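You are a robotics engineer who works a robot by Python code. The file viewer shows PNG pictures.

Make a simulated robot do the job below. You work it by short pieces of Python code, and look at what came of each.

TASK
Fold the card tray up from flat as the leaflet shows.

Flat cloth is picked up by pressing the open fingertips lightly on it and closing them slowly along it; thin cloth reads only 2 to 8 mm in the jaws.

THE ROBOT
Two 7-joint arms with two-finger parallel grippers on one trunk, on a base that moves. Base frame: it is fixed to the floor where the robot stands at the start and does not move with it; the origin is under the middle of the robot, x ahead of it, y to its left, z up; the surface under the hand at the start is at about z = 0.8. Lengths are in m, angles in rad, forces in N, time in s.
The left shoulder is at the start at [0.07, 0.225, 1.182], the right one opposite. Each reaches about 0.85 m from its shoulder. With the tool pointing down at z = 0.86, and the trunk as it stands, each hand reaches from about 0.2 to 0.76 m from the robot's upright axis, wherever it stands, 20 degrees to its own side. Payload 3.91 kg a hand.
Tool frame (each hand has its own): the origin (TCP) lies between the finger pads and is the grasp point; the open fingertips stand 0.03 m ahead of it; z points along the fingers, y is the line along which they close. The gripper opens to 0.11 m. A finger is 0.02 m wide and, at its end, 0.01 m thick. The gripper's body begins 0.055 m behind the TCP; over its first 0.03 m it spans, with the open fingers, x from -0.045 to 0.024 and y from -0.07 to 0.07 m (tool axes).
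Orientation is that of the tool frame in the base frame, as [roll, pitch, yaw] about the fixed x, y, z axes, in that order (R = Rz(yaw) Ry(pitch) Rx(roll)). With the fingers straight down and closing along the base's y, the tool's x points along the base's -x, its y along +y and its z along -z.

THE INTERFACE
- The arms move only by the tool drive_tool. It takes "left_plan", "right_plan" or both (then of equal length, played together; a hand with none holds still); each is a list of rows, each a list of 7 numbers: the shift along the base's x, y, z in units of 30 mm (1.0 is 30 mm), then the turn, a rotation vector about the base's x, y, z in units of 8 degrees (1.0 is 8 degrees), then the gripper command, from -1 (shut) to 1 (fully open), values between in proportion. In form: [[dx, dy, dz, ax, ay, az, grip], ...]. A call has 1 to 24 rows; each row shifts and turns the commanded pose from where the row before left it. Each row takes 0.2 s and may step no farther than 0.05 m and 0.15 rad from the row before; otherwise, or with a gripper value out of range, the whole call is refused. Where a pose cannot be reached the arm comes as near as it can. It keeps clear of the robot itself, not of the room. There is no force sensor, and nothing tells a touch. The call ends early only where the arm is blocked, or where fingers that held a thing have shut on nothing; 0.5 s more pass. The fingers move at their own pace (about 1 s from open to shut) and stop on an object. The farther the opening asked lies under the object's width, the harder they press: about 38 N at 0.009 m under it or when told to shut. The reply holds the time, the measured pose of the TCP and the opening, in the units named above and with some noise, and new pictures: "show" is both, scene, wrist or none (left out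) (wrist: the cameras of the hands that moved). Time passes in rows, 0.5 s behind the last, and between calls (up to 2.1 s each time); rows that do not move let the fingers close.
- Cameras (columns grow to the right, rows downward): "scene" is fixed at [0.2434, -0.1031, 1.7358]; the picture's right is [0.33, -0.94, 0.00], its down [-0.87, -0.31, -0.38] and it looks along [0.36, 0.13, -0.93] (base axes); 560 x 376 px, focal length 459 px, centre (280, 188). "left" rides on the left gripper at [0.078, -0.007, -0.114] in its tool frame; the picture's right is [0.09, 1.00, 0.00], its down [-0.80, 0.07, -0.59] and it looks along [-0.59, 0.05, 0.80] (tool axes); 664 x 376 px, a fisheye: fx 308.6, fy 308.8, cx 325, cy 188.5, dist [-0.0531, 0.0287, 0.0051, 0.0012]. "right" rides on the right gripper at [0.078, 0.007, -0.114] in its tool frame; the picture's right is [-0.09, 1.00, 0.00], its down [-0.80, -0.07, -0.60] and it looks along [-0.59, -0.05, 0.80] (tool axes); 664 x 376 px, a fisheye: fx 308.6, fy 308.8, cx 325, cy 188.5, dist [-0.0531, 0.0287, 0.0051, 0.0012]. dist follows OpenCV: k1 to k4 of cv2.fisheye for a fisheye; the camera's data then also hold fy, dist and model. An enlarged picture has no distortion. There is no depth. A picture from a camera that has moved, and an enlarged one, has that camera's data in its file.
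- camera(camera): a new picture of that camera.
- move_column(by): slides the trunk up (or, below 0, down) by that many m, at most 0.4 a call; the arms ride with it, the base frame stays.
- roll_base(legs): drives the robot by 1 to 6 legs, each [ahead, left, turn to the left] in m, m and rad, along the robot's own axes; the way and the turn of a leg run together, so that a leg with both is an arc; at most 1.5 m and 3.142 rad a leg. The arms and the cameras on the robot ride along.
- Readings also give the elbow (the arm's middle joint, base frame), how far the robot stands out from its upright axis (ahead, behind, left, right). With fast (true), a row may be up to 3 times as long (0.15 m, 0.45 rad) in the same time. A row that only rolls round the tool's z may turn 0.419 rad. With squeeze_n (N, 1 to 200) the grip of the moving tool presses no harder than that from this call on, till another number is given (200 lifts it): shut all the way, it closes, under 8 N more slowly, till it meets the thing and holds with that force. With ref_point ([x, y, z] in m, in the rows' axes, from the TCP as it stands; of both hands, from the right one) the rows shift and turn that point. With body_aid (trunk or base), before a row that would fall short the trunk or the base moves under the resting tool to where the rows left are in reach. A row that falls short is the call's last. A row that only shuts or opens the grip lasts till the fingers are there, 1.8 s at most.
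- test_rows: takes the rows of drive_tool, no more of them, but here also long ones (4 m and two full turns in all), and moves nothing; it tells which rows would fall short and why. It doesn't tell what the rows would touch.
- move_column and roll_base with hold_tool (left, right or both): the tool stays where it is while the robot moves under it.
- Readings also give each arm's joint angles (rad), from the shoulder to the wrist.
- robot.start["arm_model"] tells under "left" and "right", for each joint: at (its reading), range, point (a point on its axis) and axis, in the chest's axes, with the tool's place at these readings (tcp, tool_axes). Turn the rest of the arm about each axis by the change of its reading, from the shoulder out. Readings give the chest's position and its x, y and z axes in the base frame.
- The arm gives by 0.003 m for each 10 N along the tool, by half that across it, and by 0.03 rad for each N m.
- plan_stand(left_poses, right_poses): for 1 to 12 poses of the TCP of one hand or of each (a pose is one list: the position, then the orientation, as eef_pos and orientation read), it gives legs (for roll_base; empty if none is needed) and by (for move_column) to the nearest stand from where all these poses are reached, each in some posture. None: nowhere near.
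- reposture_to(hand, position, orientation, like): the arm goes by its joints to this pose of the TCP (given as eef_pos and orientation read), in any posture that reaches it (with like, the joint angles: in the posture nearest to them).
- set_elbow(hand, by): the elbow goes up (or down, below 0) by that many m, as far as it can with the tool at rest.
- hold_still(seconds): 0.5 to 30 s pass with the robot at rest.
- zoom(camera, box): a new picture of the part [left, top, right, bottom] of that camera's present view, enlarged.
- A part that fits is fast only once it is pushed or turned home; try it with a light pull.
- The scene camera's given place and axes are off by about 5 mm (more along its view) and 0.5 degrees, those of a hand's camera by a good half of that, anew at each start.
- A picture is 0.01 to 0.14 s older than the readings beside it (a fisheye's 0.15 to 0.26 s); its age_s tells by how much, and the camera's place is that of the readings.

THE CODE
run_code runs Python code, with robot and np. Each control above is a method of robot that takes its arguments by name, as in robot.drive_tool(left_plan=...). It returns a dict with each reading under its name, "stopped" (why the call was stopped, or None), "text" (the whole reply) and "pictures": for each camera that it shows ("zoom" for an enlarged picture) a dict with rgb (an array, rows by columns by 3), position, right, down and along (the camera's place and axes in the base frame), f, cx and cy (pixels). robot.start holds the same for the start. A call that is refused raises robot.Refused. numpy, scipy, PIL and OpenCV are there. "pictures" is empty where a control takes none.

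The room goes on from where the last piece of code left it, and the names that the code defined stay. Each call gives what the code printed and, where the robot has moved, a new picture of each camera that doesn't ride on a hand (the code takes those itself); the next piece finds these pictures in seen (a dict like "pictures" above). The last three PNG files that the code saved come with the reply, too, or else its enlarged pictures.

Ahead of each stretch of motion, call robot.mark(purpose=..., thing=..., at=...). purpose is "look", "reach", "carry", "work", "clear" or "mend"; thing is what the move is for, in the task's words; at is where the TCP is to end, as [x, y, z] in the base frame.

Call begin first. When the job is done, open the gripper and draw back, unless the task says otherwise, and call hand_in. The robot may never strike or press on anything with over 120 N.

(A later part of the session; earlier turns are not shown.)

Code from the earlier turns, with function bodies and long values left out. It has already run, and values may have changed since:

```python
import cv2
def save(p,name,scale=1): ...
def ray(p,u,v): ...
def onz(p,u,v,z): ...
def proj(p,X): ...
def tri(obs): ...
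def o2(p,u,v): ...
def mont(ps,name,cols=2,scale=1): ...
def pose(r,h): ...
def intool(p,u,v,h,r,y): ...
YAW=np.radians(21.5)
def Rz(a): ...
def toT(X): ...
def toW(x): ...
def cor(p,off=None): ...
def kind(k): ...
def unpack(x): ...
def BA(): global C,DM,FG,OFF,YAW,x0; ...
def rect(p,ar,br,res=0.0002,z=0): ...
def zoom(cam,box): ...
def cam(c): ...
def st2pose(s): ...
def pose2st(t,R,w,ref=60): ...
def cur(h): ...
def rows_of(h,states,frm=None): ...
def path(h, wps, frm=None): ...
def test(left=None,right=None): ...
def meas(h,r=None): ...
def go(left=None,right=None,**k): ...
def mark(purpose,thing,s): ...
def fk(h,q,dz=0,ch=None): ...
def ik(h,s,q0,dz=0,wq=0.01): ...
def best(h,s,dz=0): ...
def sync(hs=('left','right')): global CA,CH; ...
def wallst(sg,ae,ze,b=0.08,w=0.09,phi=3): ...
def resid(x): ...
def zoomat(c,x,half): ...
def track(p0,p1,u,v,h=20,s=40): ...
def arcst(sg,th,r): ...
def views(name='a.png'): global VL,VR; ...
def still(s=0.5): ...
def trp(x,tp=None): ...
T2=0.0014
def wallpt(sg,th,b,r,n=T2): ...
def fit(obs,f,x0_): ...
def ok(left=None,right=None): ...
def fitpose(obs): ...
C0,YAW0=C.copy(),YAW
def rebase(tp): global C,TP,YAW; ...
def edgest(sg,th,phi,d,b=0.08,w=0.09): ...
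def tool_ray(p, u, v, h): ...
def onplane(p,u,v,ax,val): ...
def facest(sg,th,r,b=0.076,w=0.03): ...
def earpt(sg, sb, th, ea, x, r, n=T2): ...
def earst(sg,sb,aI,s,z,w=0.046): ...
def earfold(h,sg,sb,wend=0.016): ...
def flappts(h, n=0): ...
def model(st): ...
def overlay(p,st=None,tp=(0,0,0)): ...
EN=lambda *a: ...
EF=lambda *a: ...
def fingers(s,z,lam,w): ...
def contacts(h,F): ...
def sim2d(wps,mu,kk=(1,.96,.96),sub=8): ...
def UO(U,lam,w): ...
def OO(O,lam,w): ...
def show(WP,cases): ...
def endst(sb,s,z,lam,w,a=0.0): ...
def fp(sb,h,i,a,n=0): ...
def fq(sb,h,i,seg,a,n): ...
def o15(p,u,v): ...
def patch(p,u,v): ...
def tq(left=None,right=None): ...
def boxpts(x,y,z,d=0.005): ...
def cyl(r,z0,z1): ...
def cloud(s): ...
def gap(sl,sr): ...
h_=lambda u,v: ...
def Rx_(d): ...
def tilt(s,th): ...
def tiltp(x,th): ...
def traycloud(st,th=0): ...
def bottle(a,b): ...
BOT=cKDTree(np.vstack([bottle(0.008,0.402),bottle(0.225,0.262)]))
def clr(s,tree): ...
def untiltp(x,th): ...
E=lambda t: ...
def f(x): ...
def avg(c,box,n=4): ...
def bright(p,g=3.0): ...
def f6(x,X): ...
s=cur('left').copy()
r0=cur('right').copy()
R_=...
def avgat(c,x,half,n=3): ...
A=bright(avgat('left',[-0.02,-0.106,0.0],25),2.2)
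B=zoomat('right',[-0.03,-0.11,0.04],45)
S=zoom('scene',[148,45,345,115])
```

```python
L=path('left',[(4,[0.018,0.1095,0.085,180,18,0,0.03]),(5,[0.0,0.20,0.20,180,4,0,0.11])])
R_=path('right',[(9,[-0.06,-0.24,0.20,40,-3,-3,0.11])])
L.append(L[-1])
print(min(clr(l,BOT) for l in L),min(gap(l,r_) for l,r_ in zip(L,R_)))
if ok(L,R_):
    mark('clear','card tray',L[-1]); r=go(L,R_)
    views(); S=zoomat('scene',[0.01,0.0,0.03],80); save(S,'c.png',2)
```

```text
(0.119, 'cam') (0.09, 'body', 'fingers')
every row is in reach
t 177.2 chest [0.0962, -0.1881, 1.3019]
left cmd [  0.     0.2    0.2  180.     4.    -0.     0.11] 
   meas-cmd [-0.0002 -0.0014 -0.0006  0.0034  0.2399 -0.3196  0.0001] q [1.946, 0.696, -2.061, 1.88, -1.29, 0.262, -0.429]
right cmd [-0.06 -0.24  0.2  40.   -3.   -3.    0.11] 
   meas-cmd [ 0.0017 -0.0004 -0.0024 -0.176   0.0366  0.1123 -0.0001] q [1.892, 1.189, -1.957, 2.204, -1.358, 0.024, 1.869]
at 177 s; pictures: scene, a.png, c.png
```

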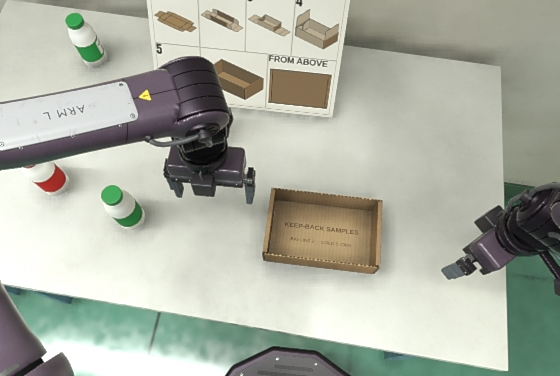

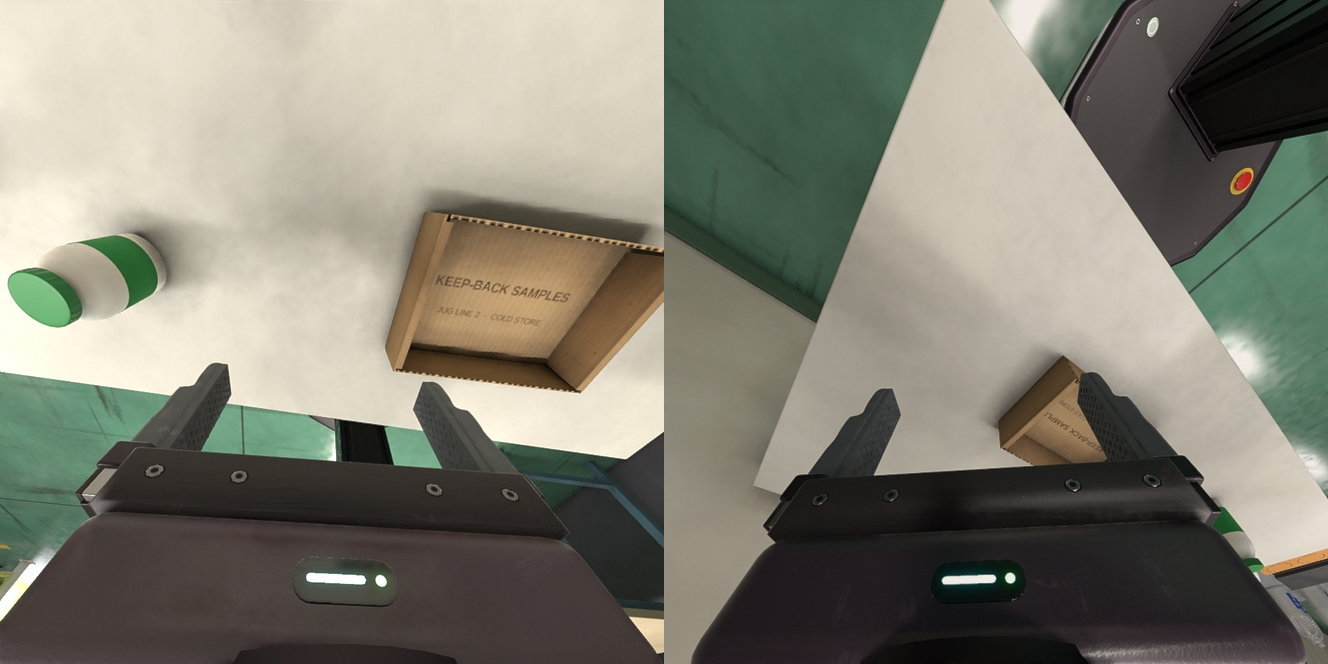

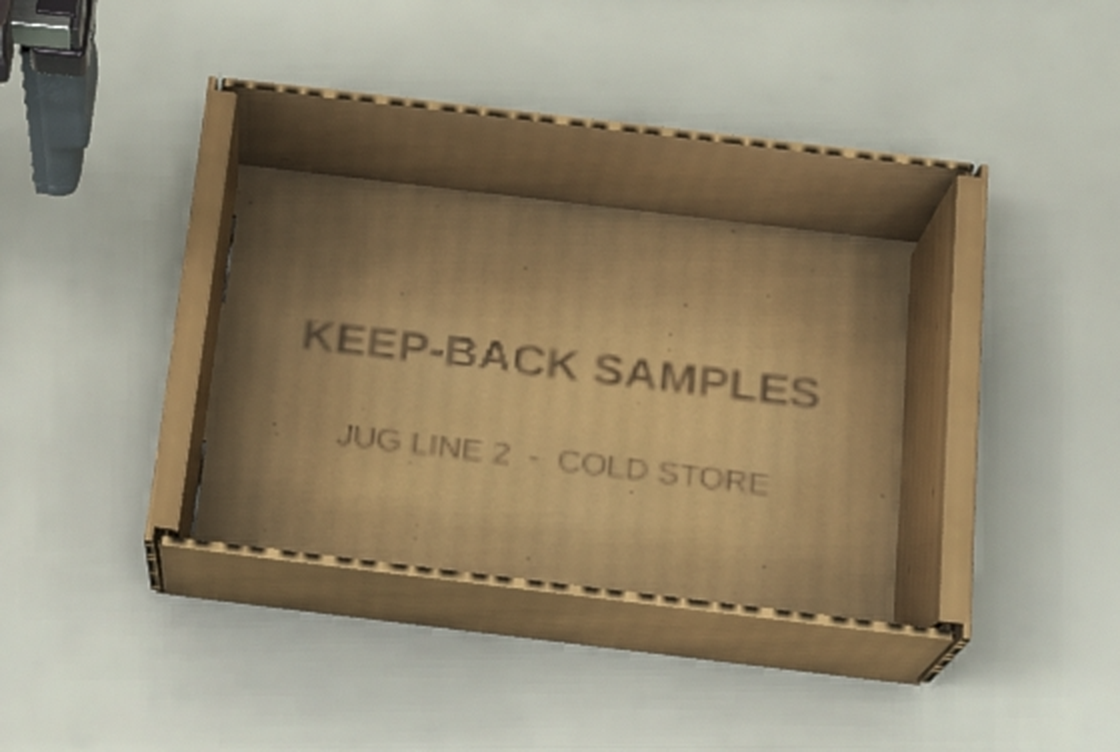

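```python
still(2)
S2=zoomat('scene',[0.01,0.0,0.03],80)
print('change',np.abs(cv2.GaussianBlur(S2['rgb'].astype(float)-S['rgb'],(0,0),1.5))[30:350,65:500].max())
obs=[(S,*h_(163,545)),(S,*h_(953,637)),(S,*h_(223,79)),(S,*h_(973,164)),(S,*h_(163,592)),(S,*h_(919,684)),(VL,399,372),(VL,579,393),(VL,451,214)]
def f(x):
    wn,wf=x[3:]
    X=[wallpt(-1,wn,.109,.0627,-T2),wallpt(-1,wn,-.109,.0627,-T2),wallpt(1,wf,.109,.0627,-T2),wallpt(1,wf,-.109,.0627,-T2),wallpt(-1,wn,.109,0,-T2),wallpt(-1,wn,-.109,0,-T2)]
    return trp(X+X[:3],x[:3])
x,e=fit(obs,f,[0,0,0,90,90]); print(x,e)
print('from start',np.linalg.norm((toW([x[0],x[1],0])-C0)[:2]),np.degrees(YAW-YAW0)+x[2])
mont([robot.start['pictures']['scene'],robot.camera(camera='scene')['pictures']['scene']],'a.png')
A=zoomat('left',[0.01,-0.106,0.025],45); B=zoomat('left',[0.01,0.108,0.05],55); mont([A,B],'b.png')
```

```text
t 179.2 chest [0.0961, -0.1882, 1.3019] [0.0914, -0.1879, 0.245]
left meas [ -0.0002   0.1989   0.1999 180.0034   4.2399  -0.3196   0.1101] 
   meas-cmd [-0.0002 -0.0011 -0.0001  0.0034  0.2399 -0.3196  0.0001]
right meas [-0.0584 -0.2404  0.1976 39.8283 -2.934  -3.0124  0.1099] 
   meas-cmd [ 0.0016 -0.0004 -0.0024 -0.1717  0.066  -0.0124 -0.0001]
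change 2.146748095015664
[ 0.0096 -0.002  -1.3821 89.4459 90.3624] [ 1.  -0.9 -0.8 -0.5  2.4 -0.5 -1.8 -1.4  3.8  1.2 -5.3 -0.9 -0.3  1.1 -1.6  1.1  2.1  2.9]
from start 0.02382956994995454 -8.959338524992493
at 179 s; pictures: scene, a.png, b.png
```

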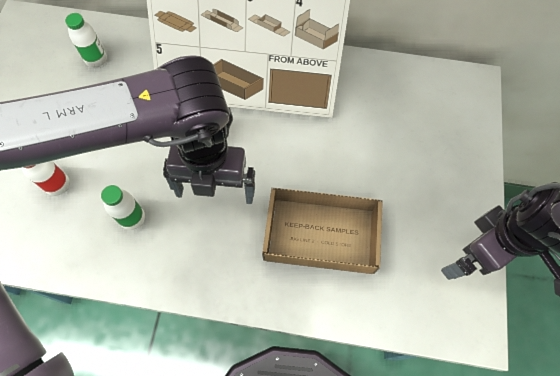

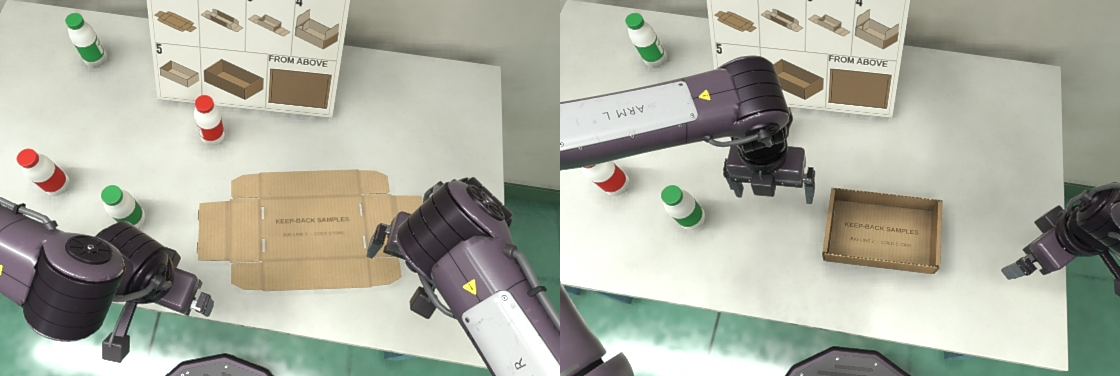

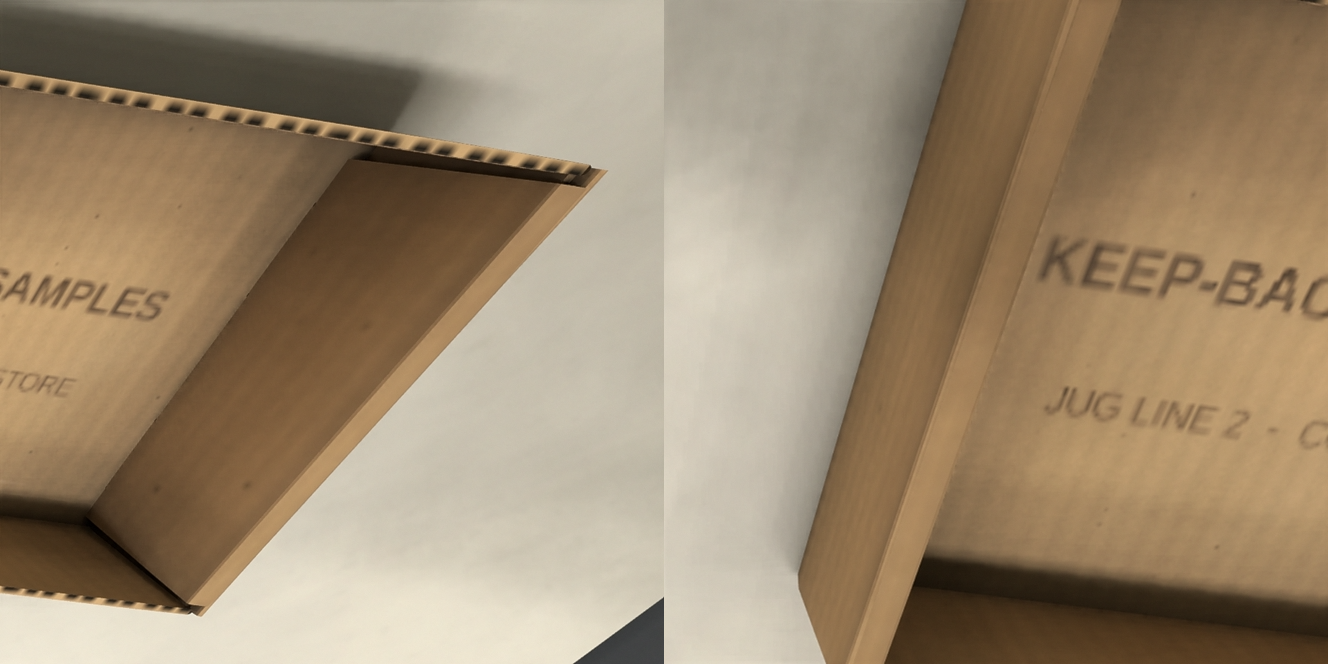

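Request:
hand_in()

```text
Handed in.
```

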